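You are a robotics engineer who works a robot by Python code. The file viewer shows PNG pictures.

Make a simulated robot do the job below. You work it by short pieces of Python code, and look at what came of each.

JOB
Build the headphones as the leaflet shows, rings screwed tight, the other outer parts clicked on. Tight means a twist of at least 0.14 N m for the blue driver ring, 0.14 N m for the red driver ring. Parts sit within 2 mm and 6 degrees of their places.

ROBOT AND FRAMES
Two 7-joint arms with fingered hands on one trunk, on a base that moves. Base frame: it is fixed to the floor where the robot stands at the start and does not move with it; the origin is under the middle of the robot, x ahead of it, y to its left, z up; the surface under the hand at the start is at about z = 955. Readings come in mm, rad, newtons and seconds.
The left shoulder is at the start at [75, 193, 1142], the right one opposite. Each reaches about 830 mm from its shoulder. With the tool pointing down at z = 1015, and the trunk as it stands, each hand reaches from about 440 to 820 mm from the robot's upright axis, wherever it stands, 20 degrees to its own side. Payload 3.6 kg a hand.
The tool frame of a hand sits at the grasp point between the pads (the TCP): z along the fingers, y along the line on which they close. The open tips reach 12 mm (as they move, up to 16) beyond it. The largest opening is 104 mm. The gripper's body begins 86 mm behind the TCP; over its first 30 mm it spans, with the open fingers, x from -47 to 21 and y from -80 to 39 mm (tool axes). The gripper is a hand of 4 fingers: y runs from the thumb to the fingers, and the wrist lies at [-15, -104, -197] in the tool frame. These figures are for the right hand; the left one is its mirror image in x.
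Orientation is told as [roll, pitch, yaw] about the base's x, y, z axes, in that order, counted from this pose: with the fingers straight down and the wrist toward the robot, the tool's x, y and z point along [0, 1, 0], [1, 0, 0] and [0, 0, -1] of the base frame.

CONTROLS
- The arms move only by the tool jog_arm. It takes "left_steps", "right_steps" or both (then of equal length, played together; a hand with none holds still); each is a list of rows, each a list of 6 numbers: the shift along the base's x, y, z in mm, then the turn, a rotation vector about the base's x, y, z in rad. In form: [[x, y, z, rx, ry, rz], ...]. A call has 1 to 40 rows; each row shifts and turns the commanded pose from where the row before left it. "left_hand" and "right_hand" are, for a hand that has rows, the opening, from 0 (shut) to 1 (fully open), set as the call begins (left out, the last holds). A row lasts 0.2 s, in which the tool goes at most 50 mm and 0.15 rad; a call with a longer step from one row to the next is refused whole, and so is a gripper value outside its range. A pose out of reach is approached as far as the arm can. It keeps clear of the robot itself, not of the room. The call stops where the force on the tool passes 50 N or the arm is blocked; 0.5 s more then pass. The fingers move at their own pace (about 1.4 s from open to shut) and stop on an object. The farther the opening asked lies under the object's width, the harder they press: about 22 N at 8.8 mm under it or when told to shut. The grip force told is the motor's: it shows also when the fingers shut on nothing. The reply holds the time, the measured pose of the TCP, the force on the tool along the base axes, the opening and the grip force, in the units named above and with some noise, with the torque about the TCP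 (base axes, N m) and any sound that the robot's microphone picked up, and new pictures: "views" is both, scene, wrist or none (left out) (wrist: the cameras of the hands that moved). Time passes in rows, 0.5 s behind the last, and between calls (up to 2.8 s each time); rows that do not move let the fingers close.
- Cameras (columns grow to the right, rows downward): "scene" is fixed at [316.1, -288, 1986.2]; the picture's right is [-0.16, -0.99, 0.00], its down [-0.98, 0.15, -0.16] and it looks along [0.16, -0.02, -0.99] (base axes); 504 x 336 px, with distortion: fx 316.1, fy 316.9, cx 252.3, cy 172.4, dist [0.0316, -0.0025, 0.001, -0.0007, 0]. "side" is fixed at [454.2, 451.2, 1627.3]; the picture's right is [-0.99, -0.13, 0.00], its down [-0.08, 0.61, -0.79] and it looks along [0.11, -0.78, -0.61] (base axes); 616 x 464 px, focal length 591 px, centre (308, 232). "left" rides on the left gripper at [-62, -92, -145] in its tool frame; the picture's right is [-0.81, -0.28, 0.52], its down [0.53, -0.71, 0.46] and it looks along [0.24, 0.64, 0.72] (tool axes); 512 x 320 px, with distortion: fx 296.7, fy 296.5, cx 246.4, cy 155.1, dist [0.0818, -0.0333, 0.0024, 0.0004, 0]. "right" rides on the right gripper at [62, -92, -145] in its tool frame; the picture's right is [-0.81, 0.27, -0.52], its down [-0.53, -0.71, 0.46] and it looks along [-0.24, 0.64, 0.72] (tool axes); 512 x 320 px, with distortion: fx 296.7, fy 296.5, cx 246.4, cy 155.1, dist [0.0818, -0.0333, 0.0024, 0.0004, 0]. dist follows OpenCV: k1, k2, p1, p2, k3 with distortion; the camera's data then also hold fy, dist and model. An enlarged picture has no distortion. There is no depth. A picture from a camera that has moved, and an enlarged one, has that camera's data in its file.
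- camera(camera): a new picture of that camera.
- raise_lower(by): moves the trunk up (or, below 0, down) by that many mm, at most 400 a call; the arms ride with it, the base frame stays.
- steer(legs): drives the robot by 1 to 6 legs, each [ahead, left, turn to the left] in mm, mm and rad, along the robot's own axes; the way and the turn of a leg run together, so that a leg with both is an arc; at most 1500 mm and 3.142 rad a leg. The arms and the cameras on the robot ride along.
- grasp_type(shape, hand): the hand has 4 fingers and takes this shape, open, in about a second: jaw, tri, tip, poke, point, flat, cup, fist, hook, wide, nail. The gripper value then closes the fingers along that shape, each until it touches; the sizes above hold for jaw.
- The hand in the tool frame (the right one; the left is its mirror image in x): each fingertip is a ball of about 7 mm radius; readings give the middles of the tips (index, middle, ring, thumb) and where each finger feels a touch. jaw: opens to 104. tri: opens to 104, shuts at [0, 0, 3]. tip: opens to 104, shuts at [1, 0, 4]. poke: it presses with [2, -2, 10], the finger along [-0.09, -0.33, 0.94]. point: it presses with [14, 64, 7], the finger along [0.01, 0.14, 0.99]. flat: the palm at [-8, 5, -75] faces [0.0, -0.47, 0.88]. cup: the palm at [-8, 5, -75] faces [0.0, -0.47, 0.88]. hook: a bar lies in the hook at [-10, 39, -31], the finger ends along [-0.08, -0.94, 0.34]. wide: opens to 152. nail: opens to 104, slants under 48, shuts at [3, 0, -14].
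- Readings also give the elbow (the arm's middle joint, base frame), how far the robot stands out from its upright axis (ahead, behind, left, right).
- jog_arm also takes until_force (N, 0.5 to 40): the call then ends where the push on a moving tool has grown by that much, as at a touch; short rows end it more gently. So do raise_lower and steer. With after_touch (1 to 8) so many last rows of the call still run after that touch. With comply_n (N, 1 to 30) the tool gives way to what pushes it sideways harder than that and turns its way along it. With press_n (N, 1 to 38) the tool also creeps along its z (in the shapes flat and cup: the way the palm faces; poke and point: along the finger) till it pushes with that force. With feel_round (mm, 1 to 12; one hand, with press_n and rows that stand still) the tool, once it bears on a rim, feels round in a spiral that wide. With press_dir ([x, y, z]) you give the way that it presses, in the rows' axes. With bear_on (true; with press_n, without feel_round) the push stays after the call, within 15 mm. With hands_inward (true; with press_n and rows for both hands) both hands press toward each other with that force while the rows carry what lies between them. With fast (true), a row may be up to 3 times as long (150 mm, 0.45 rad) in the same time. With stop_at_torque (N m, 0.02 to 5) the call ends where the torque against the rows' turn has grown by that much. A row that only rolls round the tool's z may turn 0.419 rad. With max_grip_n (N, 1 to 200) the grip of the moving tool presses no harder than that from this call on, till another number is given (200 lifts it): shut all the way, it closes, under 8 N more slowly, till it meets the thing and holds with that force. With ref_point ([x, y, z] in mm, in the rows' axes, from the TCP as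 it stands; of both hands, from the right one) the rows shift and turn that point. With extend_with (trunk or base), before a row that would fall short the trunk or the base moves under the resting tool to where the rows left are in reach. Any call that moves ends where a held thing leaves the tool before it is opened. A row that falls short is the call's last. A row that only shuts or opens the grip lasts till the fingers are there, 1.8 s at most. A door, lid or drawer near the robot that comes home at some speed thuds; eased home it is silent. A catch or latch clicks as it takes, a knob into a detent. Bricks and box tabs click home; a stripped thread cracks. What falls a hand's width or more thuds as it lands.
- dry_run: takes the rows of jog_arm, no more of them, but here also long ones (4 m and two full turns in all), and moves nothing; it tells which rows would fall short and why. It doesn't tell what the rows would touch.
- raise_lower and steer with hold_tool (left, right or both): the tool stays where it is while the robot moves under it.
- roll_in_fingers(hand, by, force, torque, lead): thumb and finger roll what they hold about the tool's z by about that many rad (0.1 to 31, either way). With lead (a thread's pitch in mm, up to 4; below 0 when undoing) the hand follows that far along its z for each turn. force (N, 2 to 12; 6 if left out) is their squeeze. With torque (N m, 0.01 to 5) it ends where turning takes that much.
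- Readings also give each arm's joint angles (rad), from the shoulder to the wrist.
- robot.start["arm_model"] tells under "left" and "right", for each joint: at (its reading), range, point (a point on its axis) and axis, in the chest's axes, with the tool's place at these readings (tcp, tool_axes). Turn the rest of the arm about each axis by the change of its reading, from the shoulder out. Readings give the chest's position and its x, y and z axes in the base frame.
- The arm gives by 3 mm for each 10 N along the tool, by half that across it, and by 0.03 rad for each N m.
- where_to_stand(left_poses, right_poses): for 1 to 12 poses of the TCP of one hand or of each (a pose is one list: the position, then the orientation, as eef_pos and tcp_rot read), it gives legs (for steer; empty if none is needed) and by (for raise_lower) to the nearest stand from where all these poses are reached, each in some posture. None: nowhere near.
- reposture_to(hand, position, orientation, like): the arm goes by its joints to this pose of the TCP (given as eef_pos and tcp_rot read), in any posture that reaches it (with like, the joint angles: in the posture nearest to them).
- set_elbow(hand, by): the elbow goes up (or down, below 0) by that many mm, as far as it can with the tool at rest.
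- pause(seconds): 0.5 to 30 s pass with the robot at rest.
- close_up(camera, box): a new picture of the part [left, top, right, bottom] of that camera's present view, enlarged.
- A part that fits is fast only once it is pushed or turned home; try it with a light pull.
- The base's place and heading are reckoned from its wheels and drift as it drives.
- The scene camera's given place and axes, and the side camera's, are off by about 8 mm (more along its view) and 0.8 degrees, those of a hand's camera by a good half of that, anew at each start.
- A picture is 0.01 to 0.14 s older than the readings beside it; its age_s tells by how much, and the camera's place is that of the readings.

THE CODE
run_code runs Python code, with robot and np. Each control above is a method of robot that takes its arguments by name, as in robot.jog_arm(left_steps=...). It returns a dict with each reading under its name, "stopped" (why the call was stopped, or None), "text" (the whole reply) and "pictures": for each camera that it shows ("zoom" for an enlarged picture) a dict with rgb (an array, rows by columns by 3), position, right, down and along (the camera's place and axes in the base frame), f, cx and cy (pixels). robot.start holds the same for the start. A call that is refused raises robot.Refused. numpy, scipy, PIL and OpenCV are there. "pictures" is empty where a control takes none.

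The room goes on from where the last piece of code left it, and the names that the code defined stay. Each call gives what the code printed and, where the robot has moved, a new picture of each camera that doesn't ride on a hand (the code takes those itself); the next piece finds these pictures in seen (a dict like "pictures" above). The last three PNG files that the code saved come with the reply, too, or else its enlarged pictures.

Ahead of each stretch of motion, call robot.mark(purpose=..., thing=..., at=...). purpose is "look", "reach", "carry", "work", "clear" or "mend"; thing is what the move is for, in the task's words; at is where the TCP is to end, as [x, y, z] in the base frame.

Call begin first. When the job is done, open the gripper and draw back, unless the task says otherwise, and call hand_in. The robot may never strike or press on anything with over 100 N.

Request:
begin()

```text
The code runs in /workdir/runs/start0.
clock: 0.0
left_eef_pos: [417.5, -52.7, 1252.2]
left_tcp_rot: [-0.001, 0.001, 0.001]
left_wrist_force: [-0.9, -1.0, 0.2]
left_moment: [-0.01, 0.02, 0.01]
left_width: 103.6
left_gripper_force: 0.2
left_shape: jaw
left_fingertips: [[-6.5, 58.3, 2.3], [11.5, 58.7, 3.6], [28.2, 60.5, -0.7], [0.1, -59.4, 2.7]]
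left_joint angles: [2.644, 0.164, -1.121, 1.642, 1.499, -2.011, 1.44]
left_elbow: [335.3, 217.3, 1315.1]
right_eef_pos: [381.1, -409.7, 1241.9]
right_tcp_rot: [-0.001, 0.001, 0.0]
right_wrist_force: [-0.1, -0.4, 0.7]
right_moment: [0.02, 0.0, 0.0]
right_width: 103.6
right_gripper_force: 0.2
right_shape: jaw
right_fingertips: [[6.2, 57.7, 2.5], [-11.3, 58.7, 3.8], [-26.8, 59.1, 0.5], [-0.3, -58.5, 2.1]]
right_joint angles: [1.016, 2.25, -0.047, 1.763, 2.217, -1.26, 0.126]
right_elbow: [10.6, -435.1, 1325.4]
trunk travel left (down, up): [-375.0, 161.0]
robot x, y, heading: [-4.0, -2.4, 0.001]
stands out: [493.0, 266.0, 283.0, 507.0]
chest position: [58.8, -0.2, 1152.1]
chest axes: [[0.8653, 0.0, -0.5013], [0.0, 1.0, 0.0], [0.5013, 0.0, 0.8653]]
at 0 s; pictures: scene, side
```

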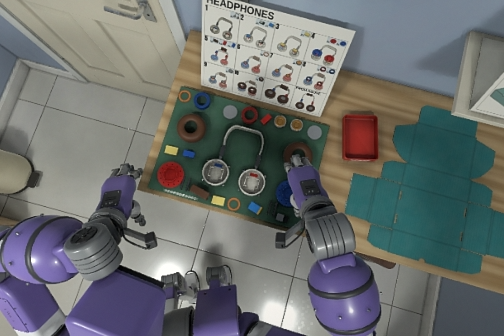

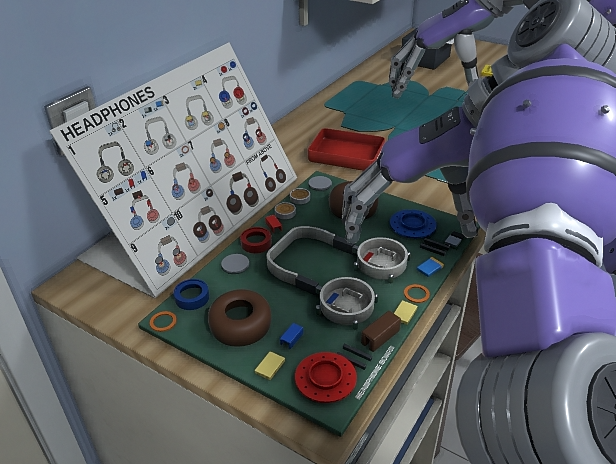

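```python
print(robot.start.keys())
from PIL import Image
def save(p,name):
    Image.fromarray(p['rgb']).save(name)
r=robot.close_up(camera='scene',box=[195,0,365,120])
print(r['text']); print({k:v for k,v in r['pictures']['zoom'].items() if k!='rgb'}); print(r['pictures']['zoom']['rgb'].shape)
save(r['pictures']['zoom'],'a.png')
r=robot.close_up(camera='side',box=[40,35,310,305])
save(r['pictures']['zoom'],'b.png')
r=robot.close_up(camera='scene',box=[140,80,340,240])
save(r['pictures']['zoom'],'c.png')
```

```text
dict_keys(['stopped', 'text', 'clock', 'left_eef_pos', 'left_tcp_rot', 'left_wrist_force', 'left_moment', 'left_width', 'left_gripper_force', 'left_shape', 'left_fingertips', 'left_joint angles', 'left_elbow', 'right_eef_pos', 'right_tcp_rot', 'right_wrist_force', 'right_moment', 'right_width', 'right_gripper_force', 'right_shape', 'right_fingertips', 'right_joint angles', 'right_elbow', 'trunk travel left (down, up)', 'robot x, y, heading', 'stands out', 'chest position', 'chest axes', 'pictures', 'arm_model'])
2.80 times; it has an f, cx and cy of its own
{'position': array([ 316.1, -288. , 1986.2]), 'right': array([-0.1551, -0.9879,  0.    ]), 'down': array([-0.9754,  0.1532, -0.1586]), 'along': array([ 0.1566, -0.0246, -0.9873]), 'f': 884.2, 'cx': 174.9, 'cy': 477.3, 'age_s': 0.105}
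(332, 504, 3)
at 0 s; pictures: a.png, b.png, c.png
```

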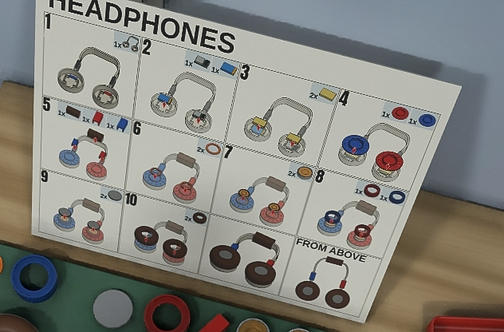

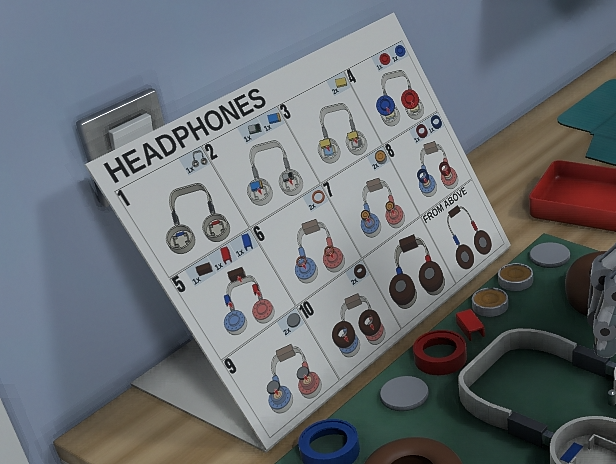

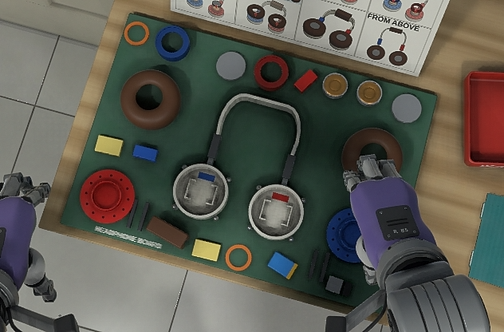

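```python
import cv2
def zoom(cam,box,name=None,scale=2):
    r=robot.close_up(camera=cam,box=box)
    p=r['pictures']['zoom']
    if name:
        im=cv2.resize(p['rgb'],None,fx=scale,fy=scale,interpolation=cv2.INTER_CUBIC)
        Image.fromarray(im).save(name)
    return p
zoom('scene',[204,8,288,64],'a.png')
zoom('scene',[270,20,354,76],'b.png')
zoom('scene',[198,48,282,104],'c.png')
```

```text
at 0 s; pictures: a.png, b.png, c.png
```

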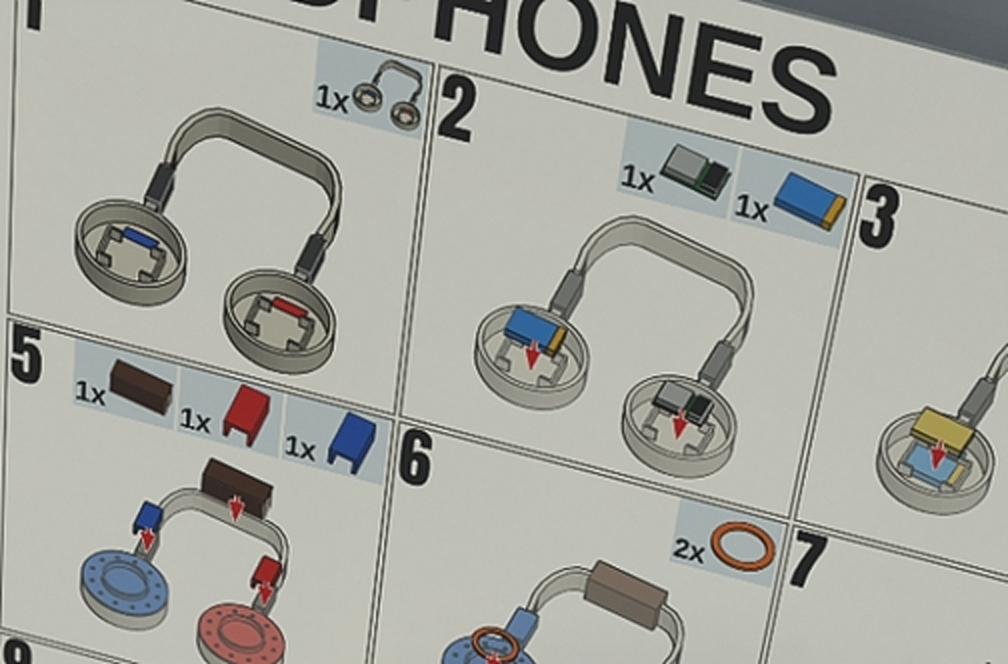

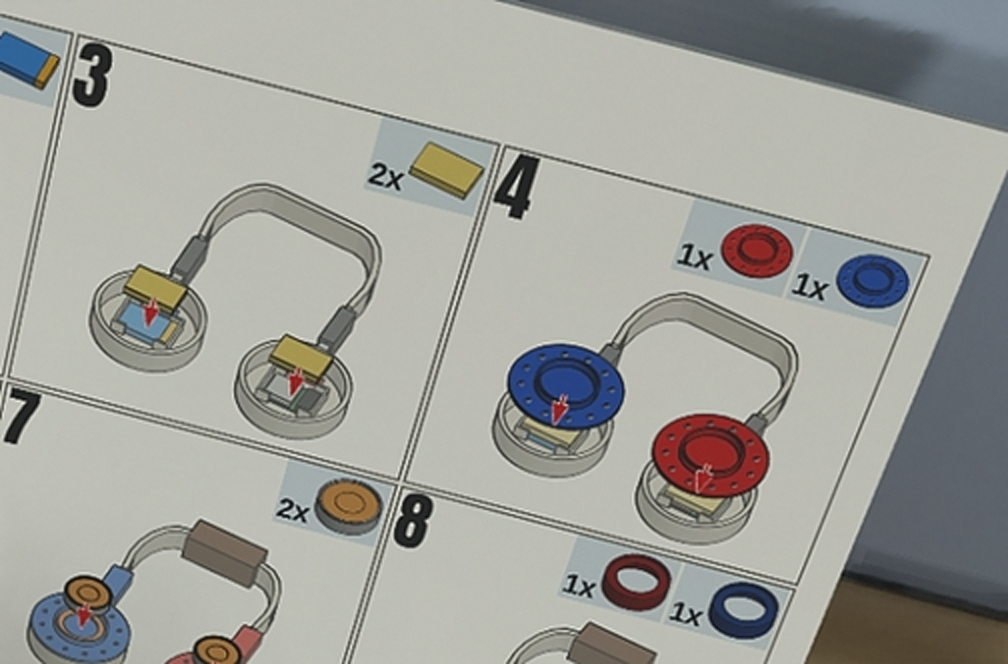

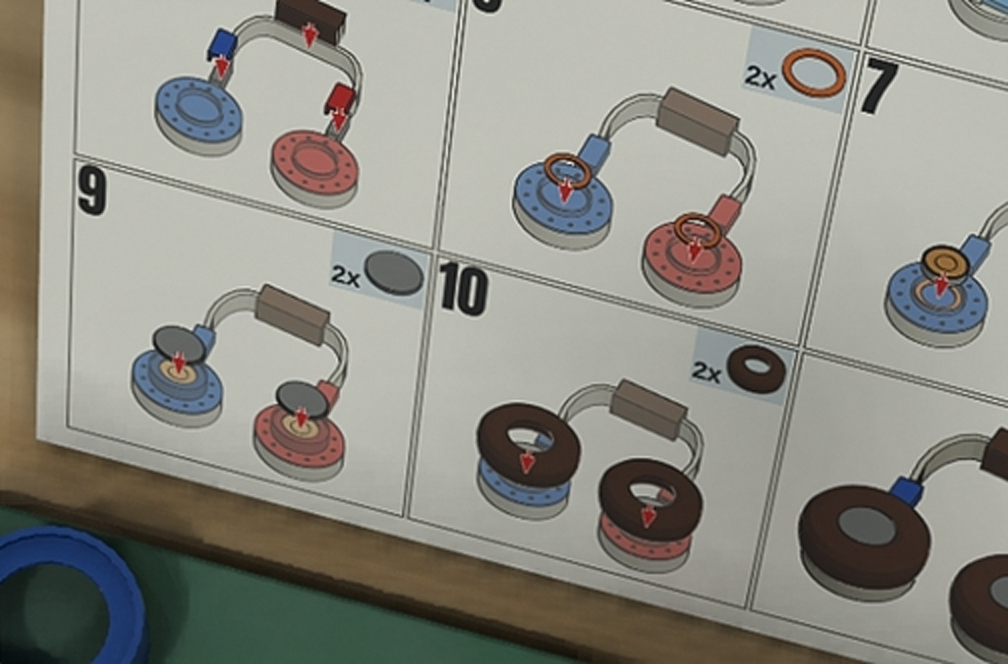

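```python
zoom('scene',[262,56,346,112],'a.png')
zoom('scene',[145,84,229,140],'b.png')
zoom('scene',[145,140,229,196],'c.png')
```

```text
at 0 s; pictures: a.png, b.png, c.png
```

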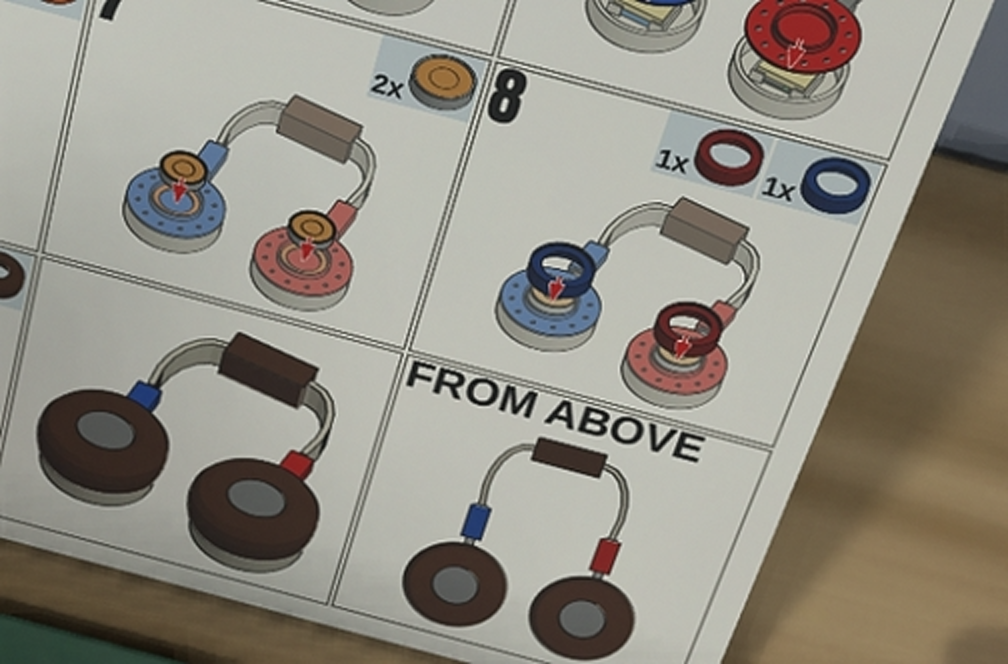

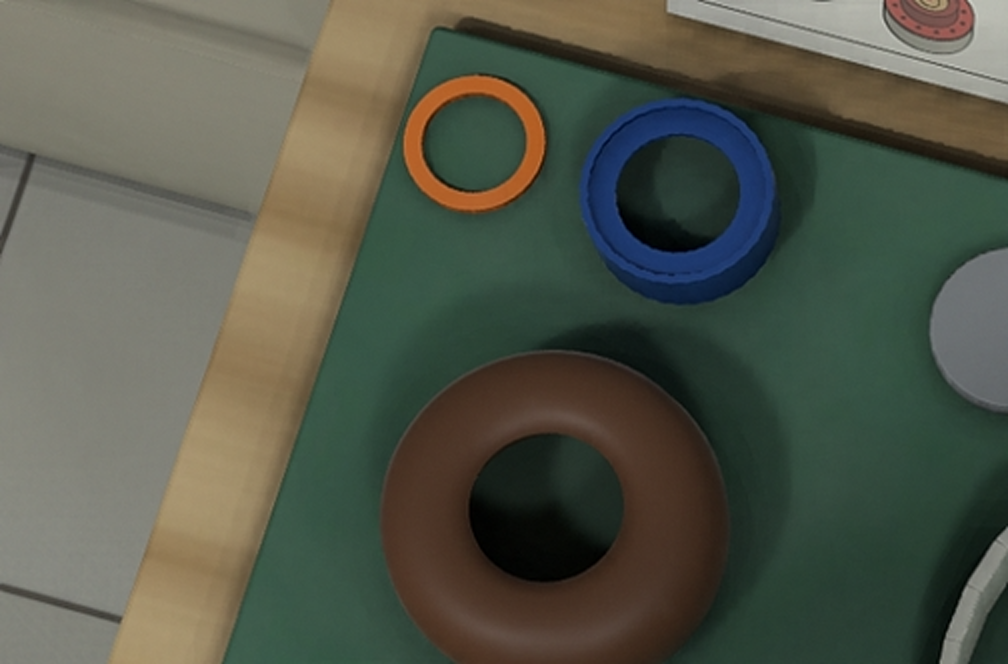

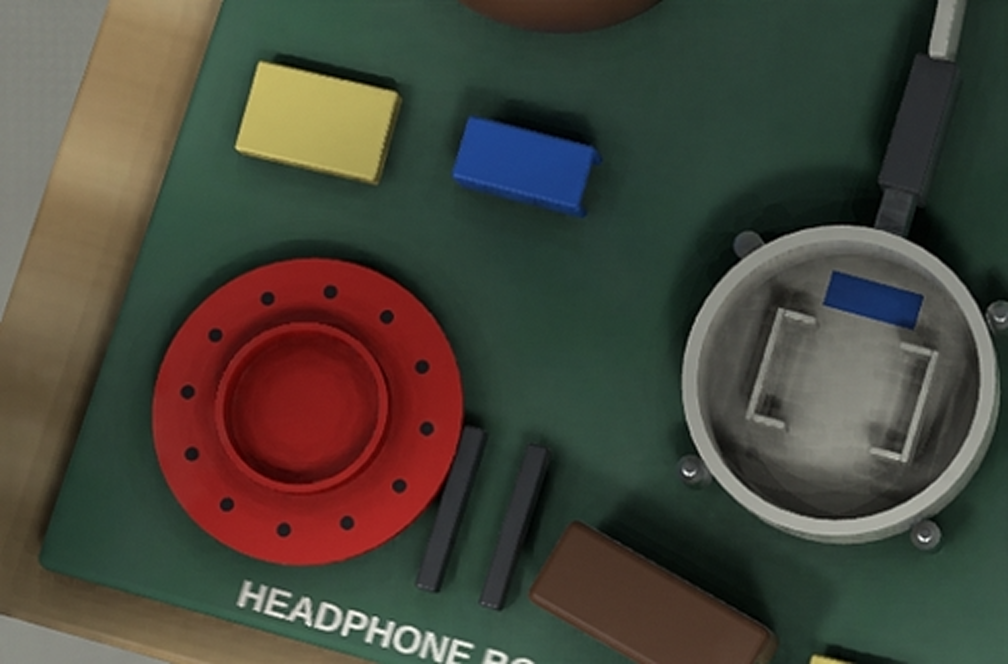

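```python
zoom('scene',[195,150,279,206],'a.png')
zoom('scene',[225,178,309,234],'b.png')
zoom('scene',[240,98,324,154],'c.png')
```

```text
at 0 s; pictures: a.png, b.png, c.png
```

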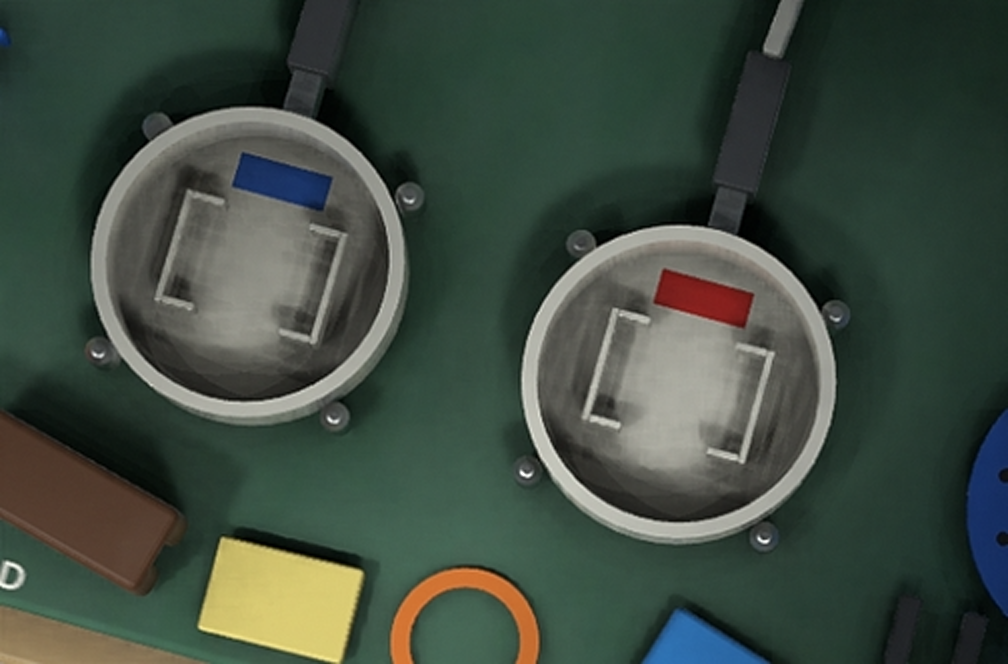

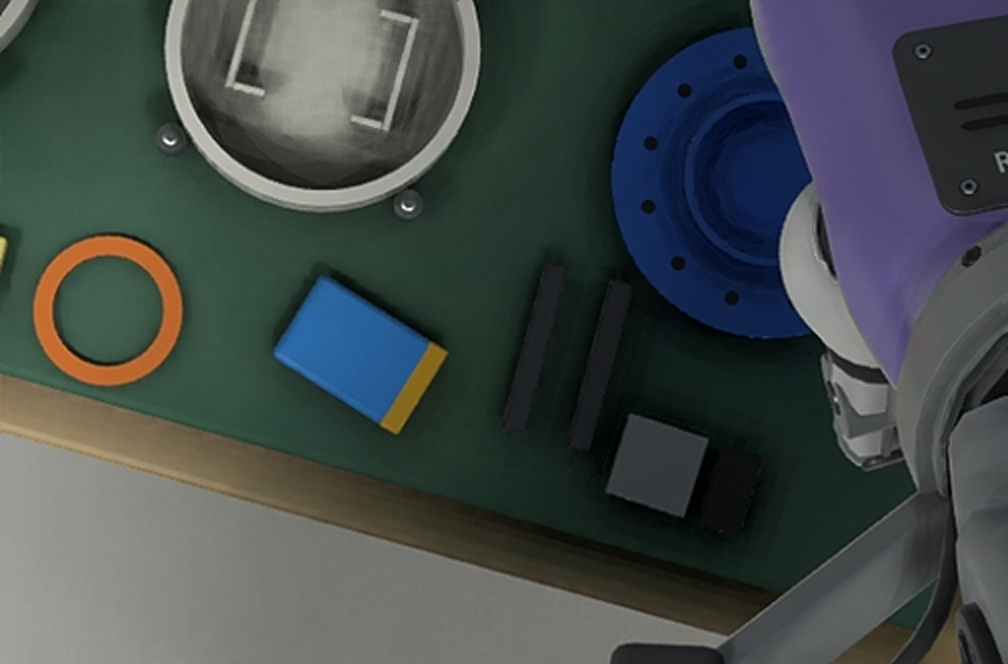

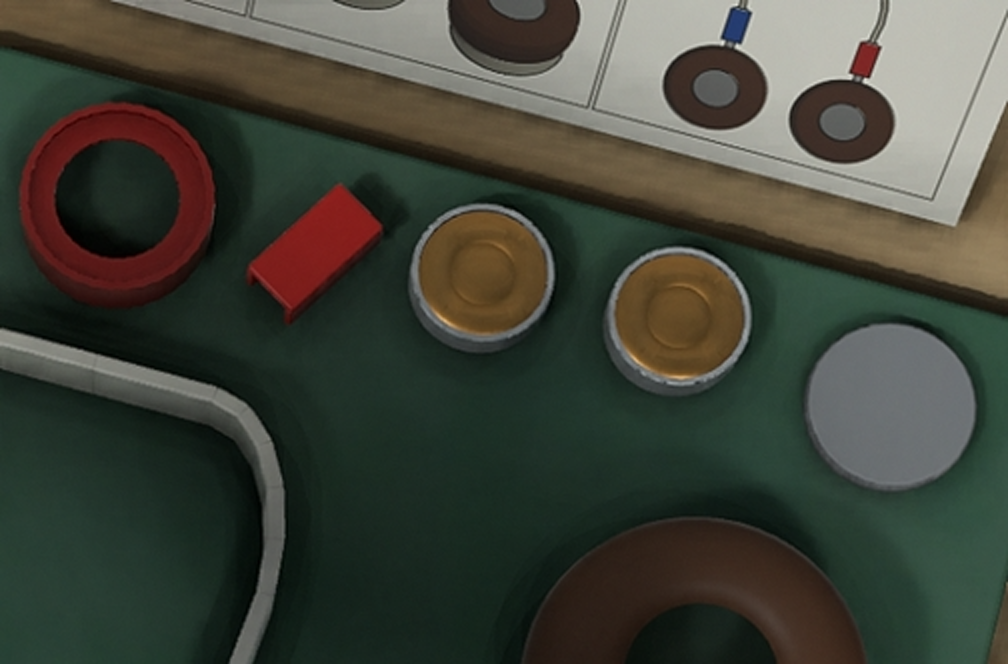

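```python
zoom('side',[300,225,420,335],'a.png',1.7)
zoom('side',[280,300,420,415],'b.png',1.7)
zoom('side',[370,200,480,310],'c.png',1.7)
```

```text
at 0 s; pictures: a.png, b.png, c.png
```

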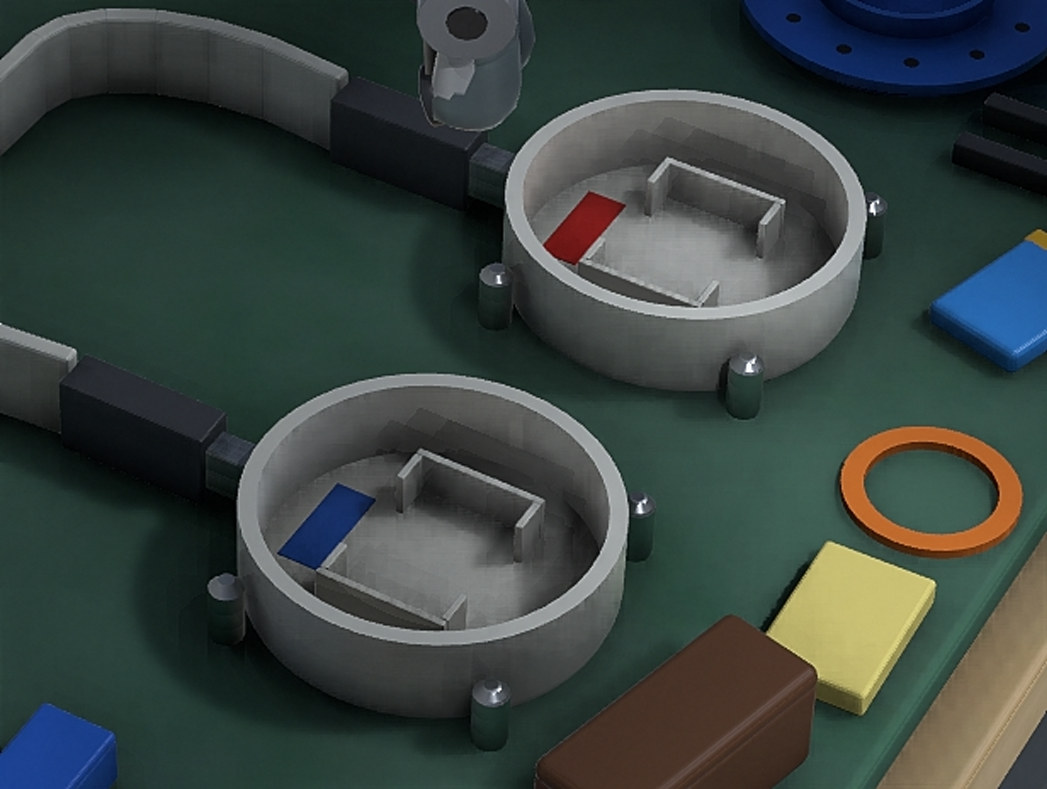

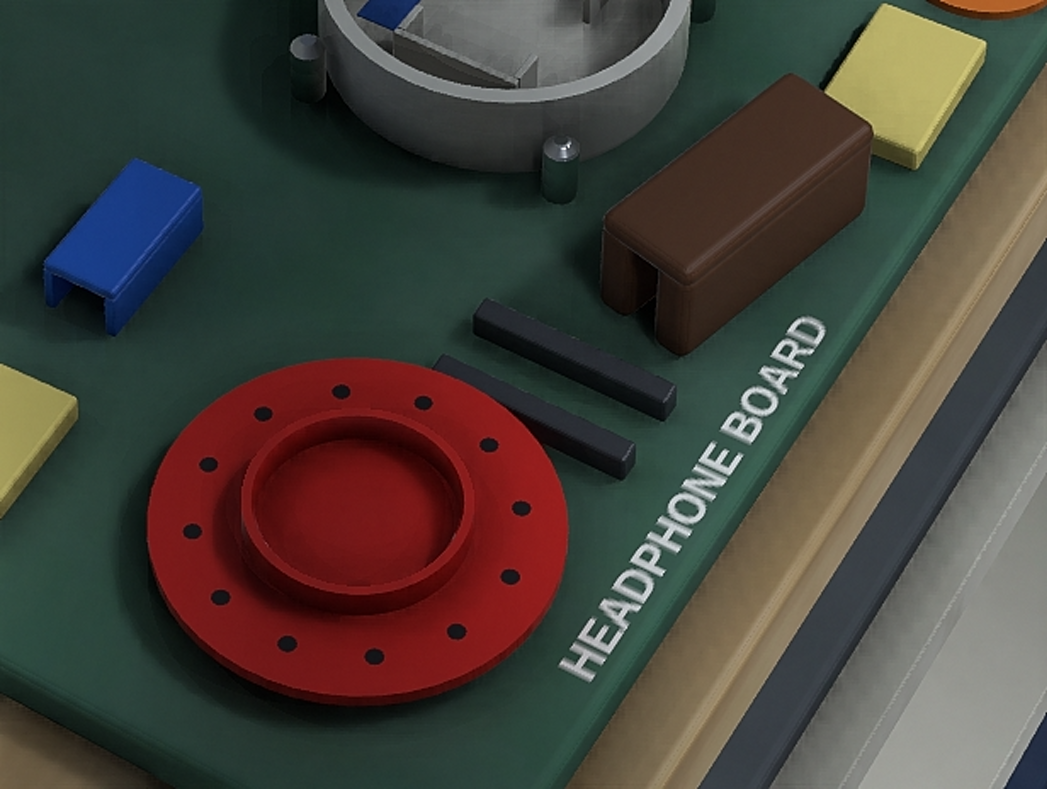

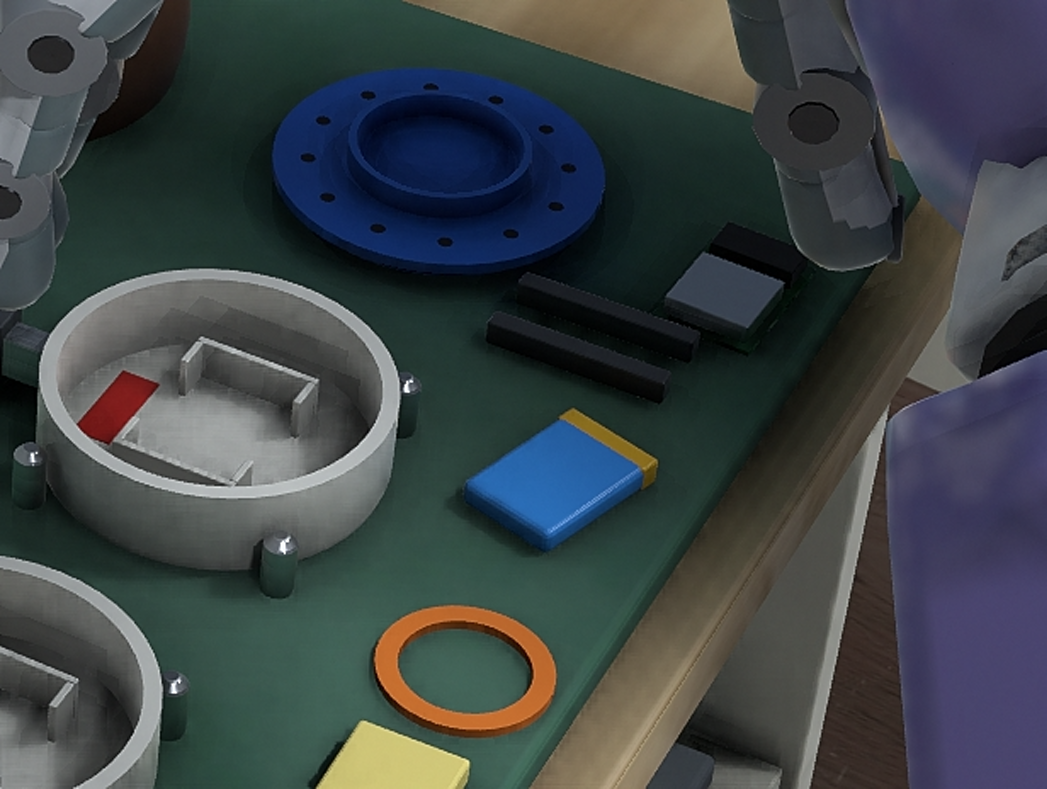

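```python
zoom('side',[135,255,285,368],'a.png',1.7)
zoom('side',[230,170,350,260],'b.png',1.7)
zoom('side',[255,210,375,300],'c.png',1.7)
print(robot.start['arm_model'])
```

```text
{'left': {'at': [2.6447, 0.16441, -1.1198, 1.64235, 1.49941, -2.0101, 1.44025], 'range': [[-1.15192, 2.96706], [-0.40143, 2.56563], [-2.56563, 2.56563], [0.03491, 2.51327], [-2.86234, 2.86234], [-2.00713, 2.00713], [-3.00197, 3.00197]], 'point': [[20.0, 124.6, 0.0], [20.0, 192.6, 0.0], [64.0, 207.9, 81.2], [157.6, 217.8, 280.4], [138.7, 138.0, 331.6], [71.1, -37.7, 385.4], [121.7, -37.7, 363.9]], 'axis': [[0.0, -1.0, 0.0], [-0.8791, 0.0, 0.4767], [-0.4702, -0.1637, -0.8672], [0.8252, -0.4299, -0.3663], [0.3457, 0.8973, -0.2744], [-0.3866, -0.1302, -0.913], [-0.9208, 0.0, 0.3899]], 'slides': [False, False, False, False, False, False, False], 'tcp': [260.2, -52.7, 266.9], 'tool_axes': [[0.0, 1.0, -0.0001], [0.8656, 0.0, 0.5007], [0.5007, -0.0001, -0.8656]]}, 'right': {'at': [1.01578, 2.24921, -0.04677, 1.76226, 2.2157, -1.26083, 0.12584], 'range': [[-1.15192, 2.96706], [-0.40143, 2.56563], [-2.56563, 2.56563], [0.03491, 2.51327], [-2.86234, 2.86234], [-2.00713, 2.00713], [-3.00197, 3.00197]], 'point': [[20.0, -124.6, 0.0], [20.0, -192.6, 0.0], [-29.9, -265.5, 31.0], [-130.2, -436.4, 127.4], [-82.6, -447.8, 210.7], [44.5, -424.5, 357.9], [95.1, -424.4, 336.5]], 'axis': [[0.0, -1.0, 0.0], [-0.527, 0.0, -0.8499], [-0.5334, -0.7785, 0.3307], [-0.6363, 0.6269, 0.4496], [0.6487, 0.1193, 0.7516], [0.0488, -0.9921, 0.1154], [0.9212, 0.0001, -0.3891]], 'slides': [False, False, False, False, False, False, False], 'tcp': [233.8, -409.4, 239.7], 'tool_axes': [[0.0, 1.0, 0.0002], [0.8652, -0.0001, 0.5015], [0.5015, 0.0002, -0.8652]]}}
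at 0 s; pictures: a.png, b.png, c.png
```

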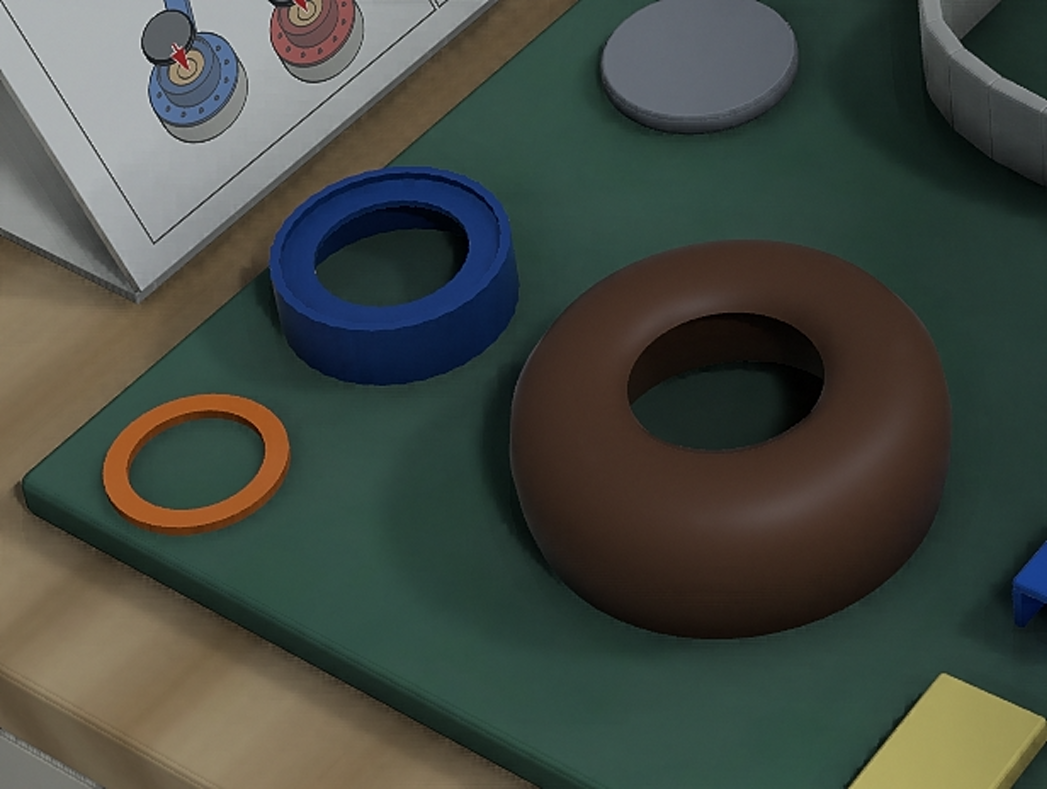

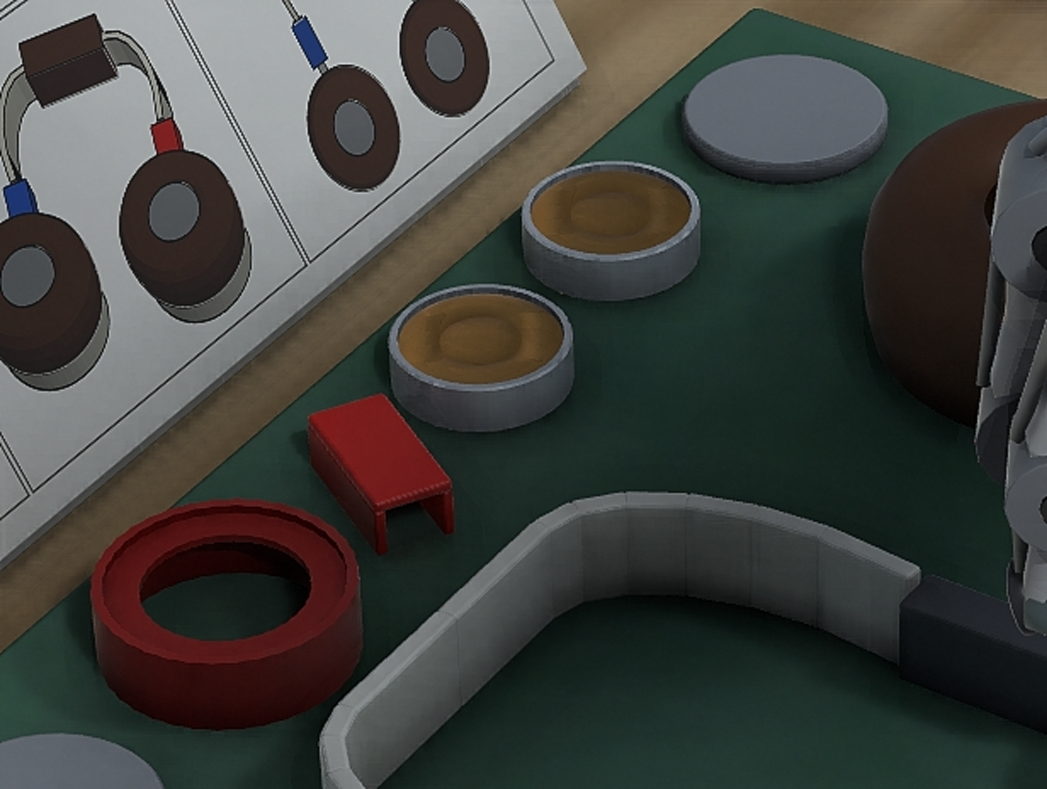

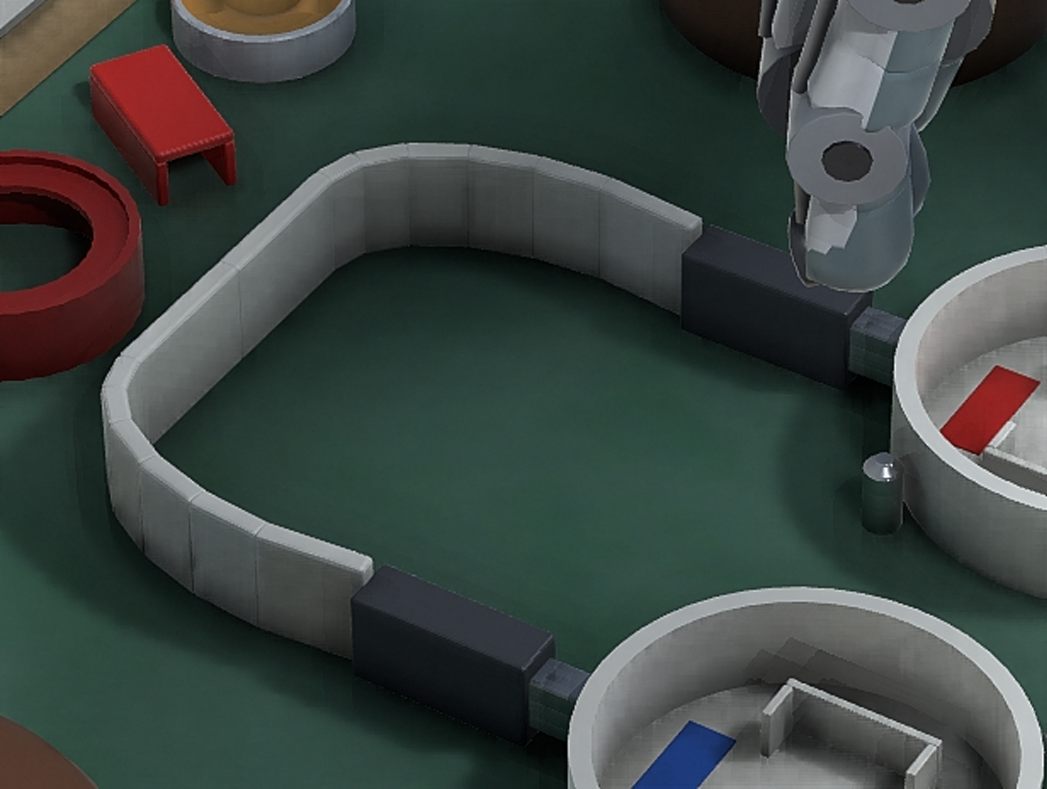

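```python
for c,n in (('left','a.png'),('right','b.png')):
    r=robot.camera(camera=c)
    p=r['pictures'][c]
    print({k:v for k,v in p.items() if k!='rgb'})
    Image.fromarray(cv2.resize(p['rgb'],None,fx=2,fy=2,interpolation=cv2.INTER_CUBIC)).save(n)
print(r['text'])
```

```text
{'position': array([ 325.1, -116.9, 1396.6]), 'right': array([-0.2752, -0.8109, -0.5164]), 'down': array([-0.7136,  0.5322, -0.4556]), 'along': array([ 0.6443,  0.2431, -0.7251]), 'f': 296.7, 'cx': 246.4, 'cy': 155.1, 'fy': 296.5, 'dist': array([ 0.0818, -0.0333,  0.0024,  0.0004,  0.    ]), 'model': 'radial', 'age_s': 0.028}
{'position': array([ 289.4, -347. , 1385.5]), 'right': array([ 0.2741, -0.811 ,  0.5167]), 'down': array([-0.7135, -0.5318, -0.4561]), 'along': array([ 0.6447, -0.2437, -0.7245]), 'f': 296.7, 'cx': 246.4, 'cy': 155.1, 'fy': 296.5, 'dist': array([ 0.0818, -0.0333,  0.0024,  0.0004,  0.    ]), 'model': 'radial', 'age_s': 0.046}
taken
at 0 s; pictures: a.png, b.png
```

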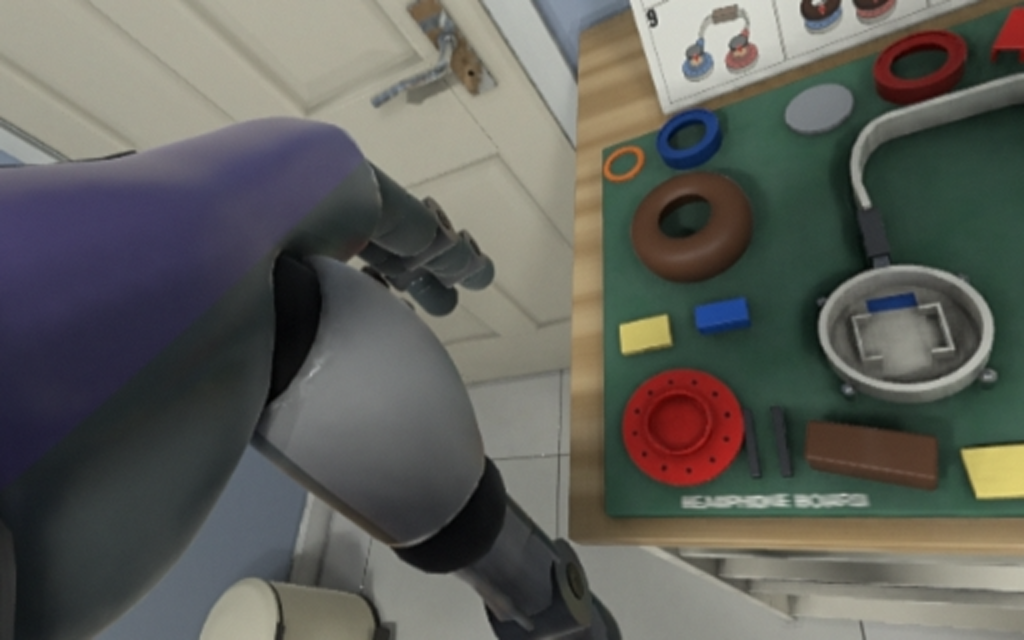

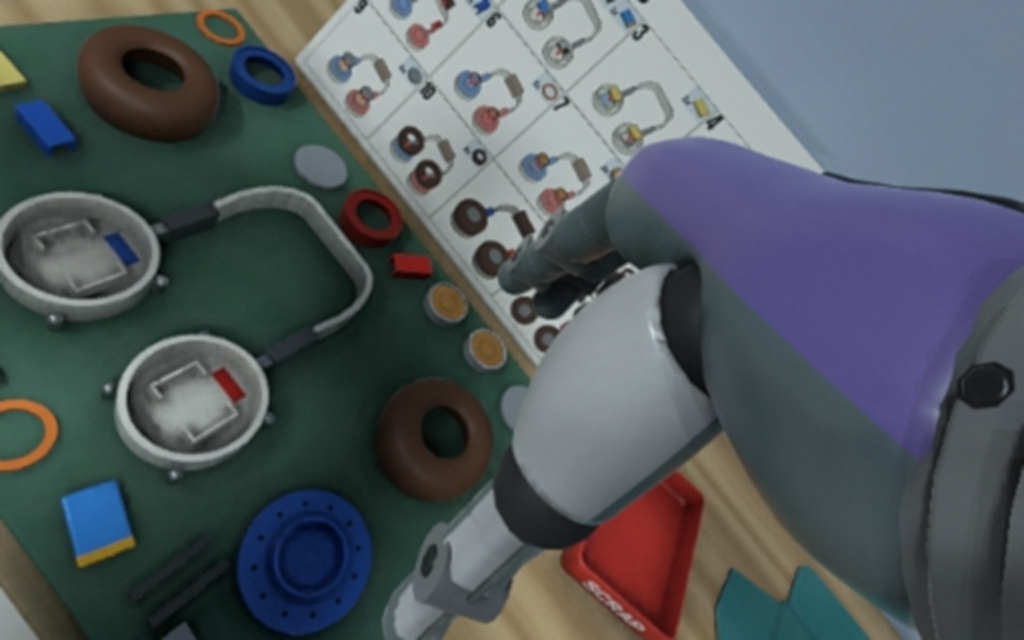

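```python
import time, pickle
lib=r'''
import numpy as np, cv2, pickle
from PIL import Image
from scipy.spatial.transform import Rotation as Rot
from scipy.optimize import least_squares
from scipy import ndimage as ndi
CORR={k:np.zeros(6) for k in ('scene','side','left','right')}
SIZE={'scene':(504,336),'side':(616,464),'left':(512,320),'right':(512,320)}
def ortho(R):
    u,s,vt=np.linalg.svd(R); return u@vt
class Pic:
    def __init__(s,name,p,rgb=None):
        s.name=name; s.pos0=np.array(p['position'],float); s.R0=ortho(np.array([p['right'],p['down'],p['along']],float))
        s.f=p['f']; s.fy=p.get('fy',p['f']); s.cx=p['cx']; s.cy=p['cy']; s.rgb=p['rgb'] if rgb is None else rgb
        s.dist=np.array(p['dist']) if 'dist' in p else None
        s.own=np.zeros(6)
    def pose(s,c=None):
        c=(CORR[s.name]+s.own) if c is None else c
        return s.pos0+s.R0.T@c[:3], Rot.from_rotvec(c[3:]).as_matrix()@s.R0
    def proj(s,P,c=None):
        pos,R=s.pose(c); q=(np.asarray(P,float)-pos)@R.T
        x=q[...,0]/q[...,2]; y=q[...,1]/q[...,2]
        if s.dist is not None:
            k1,k2,p1,p2,k3=s.dist; r2=x*x+y*y; k=1+k1*r2+k2*r2*r2
            x,y=x*k+2*p1*x*y+p2*(r2+2*x*x), y*k+p1*(r2+2*y*y)+2*p2*x*y
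        return np.stack([s.f*x+s.cx,s.fy*y+s.cy],-1)
    def ray(s,uv,c=None):
        pos,R=s.pose(c); uv=np.asarray(uv,float)
        d=np.stack([(uv[...,0]-s.cx)/s.f,(uv[...,1]-s.cy)/s.fy,np.ones(uv.shape[:-1])],-1)@R
        return pos,d/np.linalg.norm(d,axis=-1,keepdims=True)
    def onz(s,uv,z,c=None):
        pos,d=s.ray(uv,c); t=(z-pos[2])/d[...,2]
        return pos+d*t[...,None]
def tri(obs):
    A=np.zeros((3,3)); b=np.zeros(3)
    for p,uv in obs:
        o,d=p.ray(uv); M=np.eye(3)-np.outer(d,d); A+=M; b+=M@o
    return np.linalg.solve(A,b)
def put(im,name,scale=1):
    if scale!=1: im=cv2.resize(im,None,fx=scale,fy=scale,interpolation=cv2.INTER_CUBIC)
    Image.fromarray(np.clip(im,0,255).astype(np.uint8)).save(name)
'''
open('lib.py','w').write(lib); exec(lib)
def zp(cam,box):
    r=robot.close_up(camera=cam,box=[float(b) for b in box])
    return Pic(cam,r['pictures']['zoom'])
for cam,box in (('scene',[145,84,229,140]),('scene',[200,120,284,176]),('side',[300,225,402.66,302.33]),('left',[300,160,385.33,213.33]),('left',[400,160,485.33,213.33])):
    t=time.time(); p=zp(cam,box); print(cam,box,p.rgb.shape,p.f,p.fy,p.cx,p.cy,p.pos0,p.R0[2],time.time()-t)
```

```text
scene [145, 84, 229, 140] (332, 504, 3) 1882.0 1882.0 639.0 523.8 [ 316.1 -288.  1986.2] [ 0.15664353 -0.02459991 -0.9873488 ] 0.9294636249542236
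scene [200, 120, 284, 176] (332, 504, 3) 1876.5 1876.5 313.0 310.1 [ 316.1 -288.  1986.2] [ 0.15664353 -0.02459991 -0.9873488 ] 0.6726770401000977
side [300, 225, 402.66, 302.33] (464, 616, 3) 3543.0 3543.0 48.0 42.2 [ 454.2  451.2 1627.3] [ 0.10640179 -0.78272084 -0.61321019] 0.7778401374816895
left [300, 160, 385.33, 213.33] (320, 512, 3) 1788.5 1788.5 -316.3 -28.4 [ 325.1 -116.9 1396.6] [ 0.6442893   0.24311181 -0.72511237] 0.6578207015991211
left [400, 160, 485.33, 213.33] (320, 512, 3) 1810.6 1810.6 -904.3 -26.3 [ 325.1 -116.9 1396.6] [ 0.6442893   0.24311181 -0.72511237] 0.6634659767150879
at 0 s; pictures: 024_zoom.png, 025_zoom.png, 026_zoom.png
```

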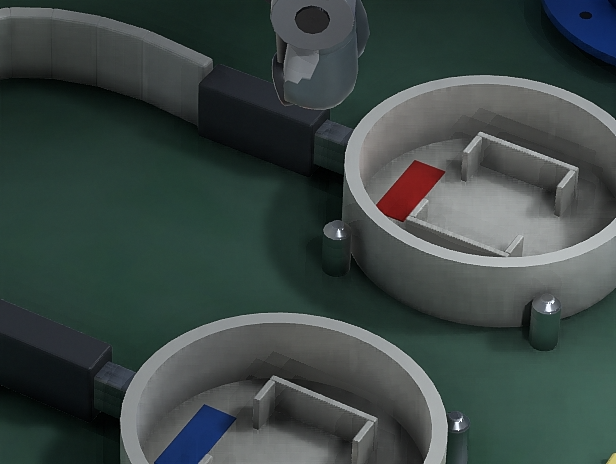

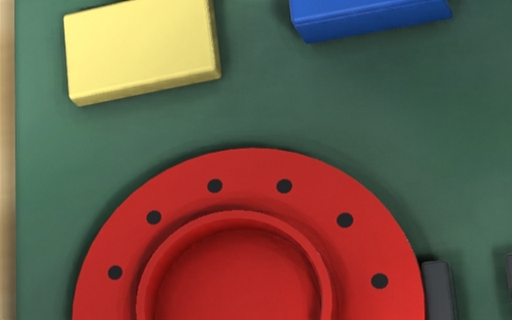

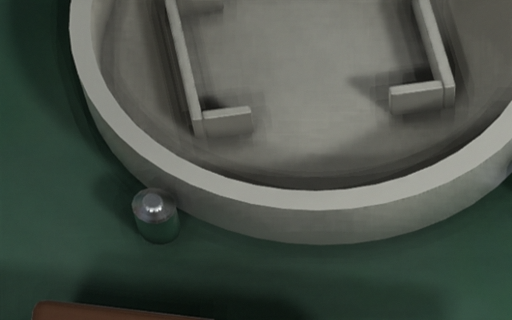

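```python
lib2=r'''
def zp(cam,box):
    r=robot.close_up(camera=cam,box=[float(b) for b in box])
    return Pic(cam,r['pictures']['zoom'])
def mosaic(cam,box,k=6.0):
    W,H=SIZE[cam]; tw,th=W/k,H/k
    l,t,r,b=box; l=max(l,0);t=max(t,0);r=min(r,W);b=min(b,H)
    nx=max(1,int(np.ceil((r-l-tw)/(tw*0.88)))+1); ny=max(1,int(np.ceil((b-t-th)/(th*0.88)))+1)
    xs=np.linspace(l,r-tw,nx) if nx>1 else [np.clip((l+r-tw)/2,0,W-tw)]
    ys=np.linspace(t,b-th,ny) if ny>1 else [np.clip((t+b-th)/2,0,H-th)]
    T=[zp(cam,[x,y,min(x+tw,W),min(y+th,H)]) for y in ys for x in xs]
    if len(T)==1: return T[0]
    f=np.median([p.f for p in T])
    x0=min(-p.cx/p.f for p in T); x1=max((p.rgb.shape[1]-p.cx)/p.f for p in T)
    y0=min(-p.cy/p.f for p in T); y1=max((p.rgb.shape[0]-p.cy)/p.f for p in T)
    w=int((x1-x0)*f); h=int((y1-y0)*f); cx=-x0*f; cy=-y0*f
    acc=np.zeros((h,w,3),np.float32); ws=np.zeros((h,w),np.float32)
    for p in T:
        s=f/p.f; M=np.array([[s,0,cx-s*p.cx],[0,s,cy-s*p.cy]])
        hh,ww=p.rgb.shape[:2]
        wt=np.minimum.outer(np.minimum(np.arange(hh),np.arange(hh)[::-1]),np.minimum(np.arange(ww),np.arange(ww)[::-1])).astype(np.float32)**2
        wi=cv2.warpAffine(wt,M,(w,h)); acc+=cv2.warpAffine(p.rgb.astype(np.float32),M,(w,h),flags=cv2.INTER_CUBIC)*wi[...,None]; ws+=wi
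    rgb=np.clip(acc/np.maximum(ws,1e-6)[...,None],0,255).astype(np.uint8)
    m=Pic(cam,dict(position=np.mean([p.pos0 for p in T],0),right=np.mean([p.R0[0] for p in T],0),down=np.mean([p.R0[1] for p in T],0),along=np.mean([p.R0[2] for p in T],0),f=f,cx=cx,cy=cy,rgb=rgb))
    return m
'''
open('lib2.py','w').write(lib2); exec(lib2)
M0={}
M0['scene']=mosaic('scene',[140,78,340,240])
M0['side']=mosaic('side',[130,160,485,445])
M0['left']=mosaic('left',[285,0,512,275])
M0['right']=mosaic('right',[0,0,280,320])
for k,m in M0.items(): print(k,m.rgb.shape,m.f,m.cx,m.cy)
put(M0['scene'].rgb,'a.png'); put(M0['left'].rgb,'b.png'); put(M0['right'].rgb,'c.png')
```

```text
scene (959, 1191, 3) 1879.3 668.3 558.7
side (1709, 2129, 3) 3543.0 1067.7726130298497 432.0
left (1643, 1330, 3) 1800.8000000000002 -228.20082876021957 926.2592731691153
right (1909, 1655, 3) 1797.9 1451.1890537112606 928.8749665998663
at 0 s; pictures: a.png, b.png, c.png
```

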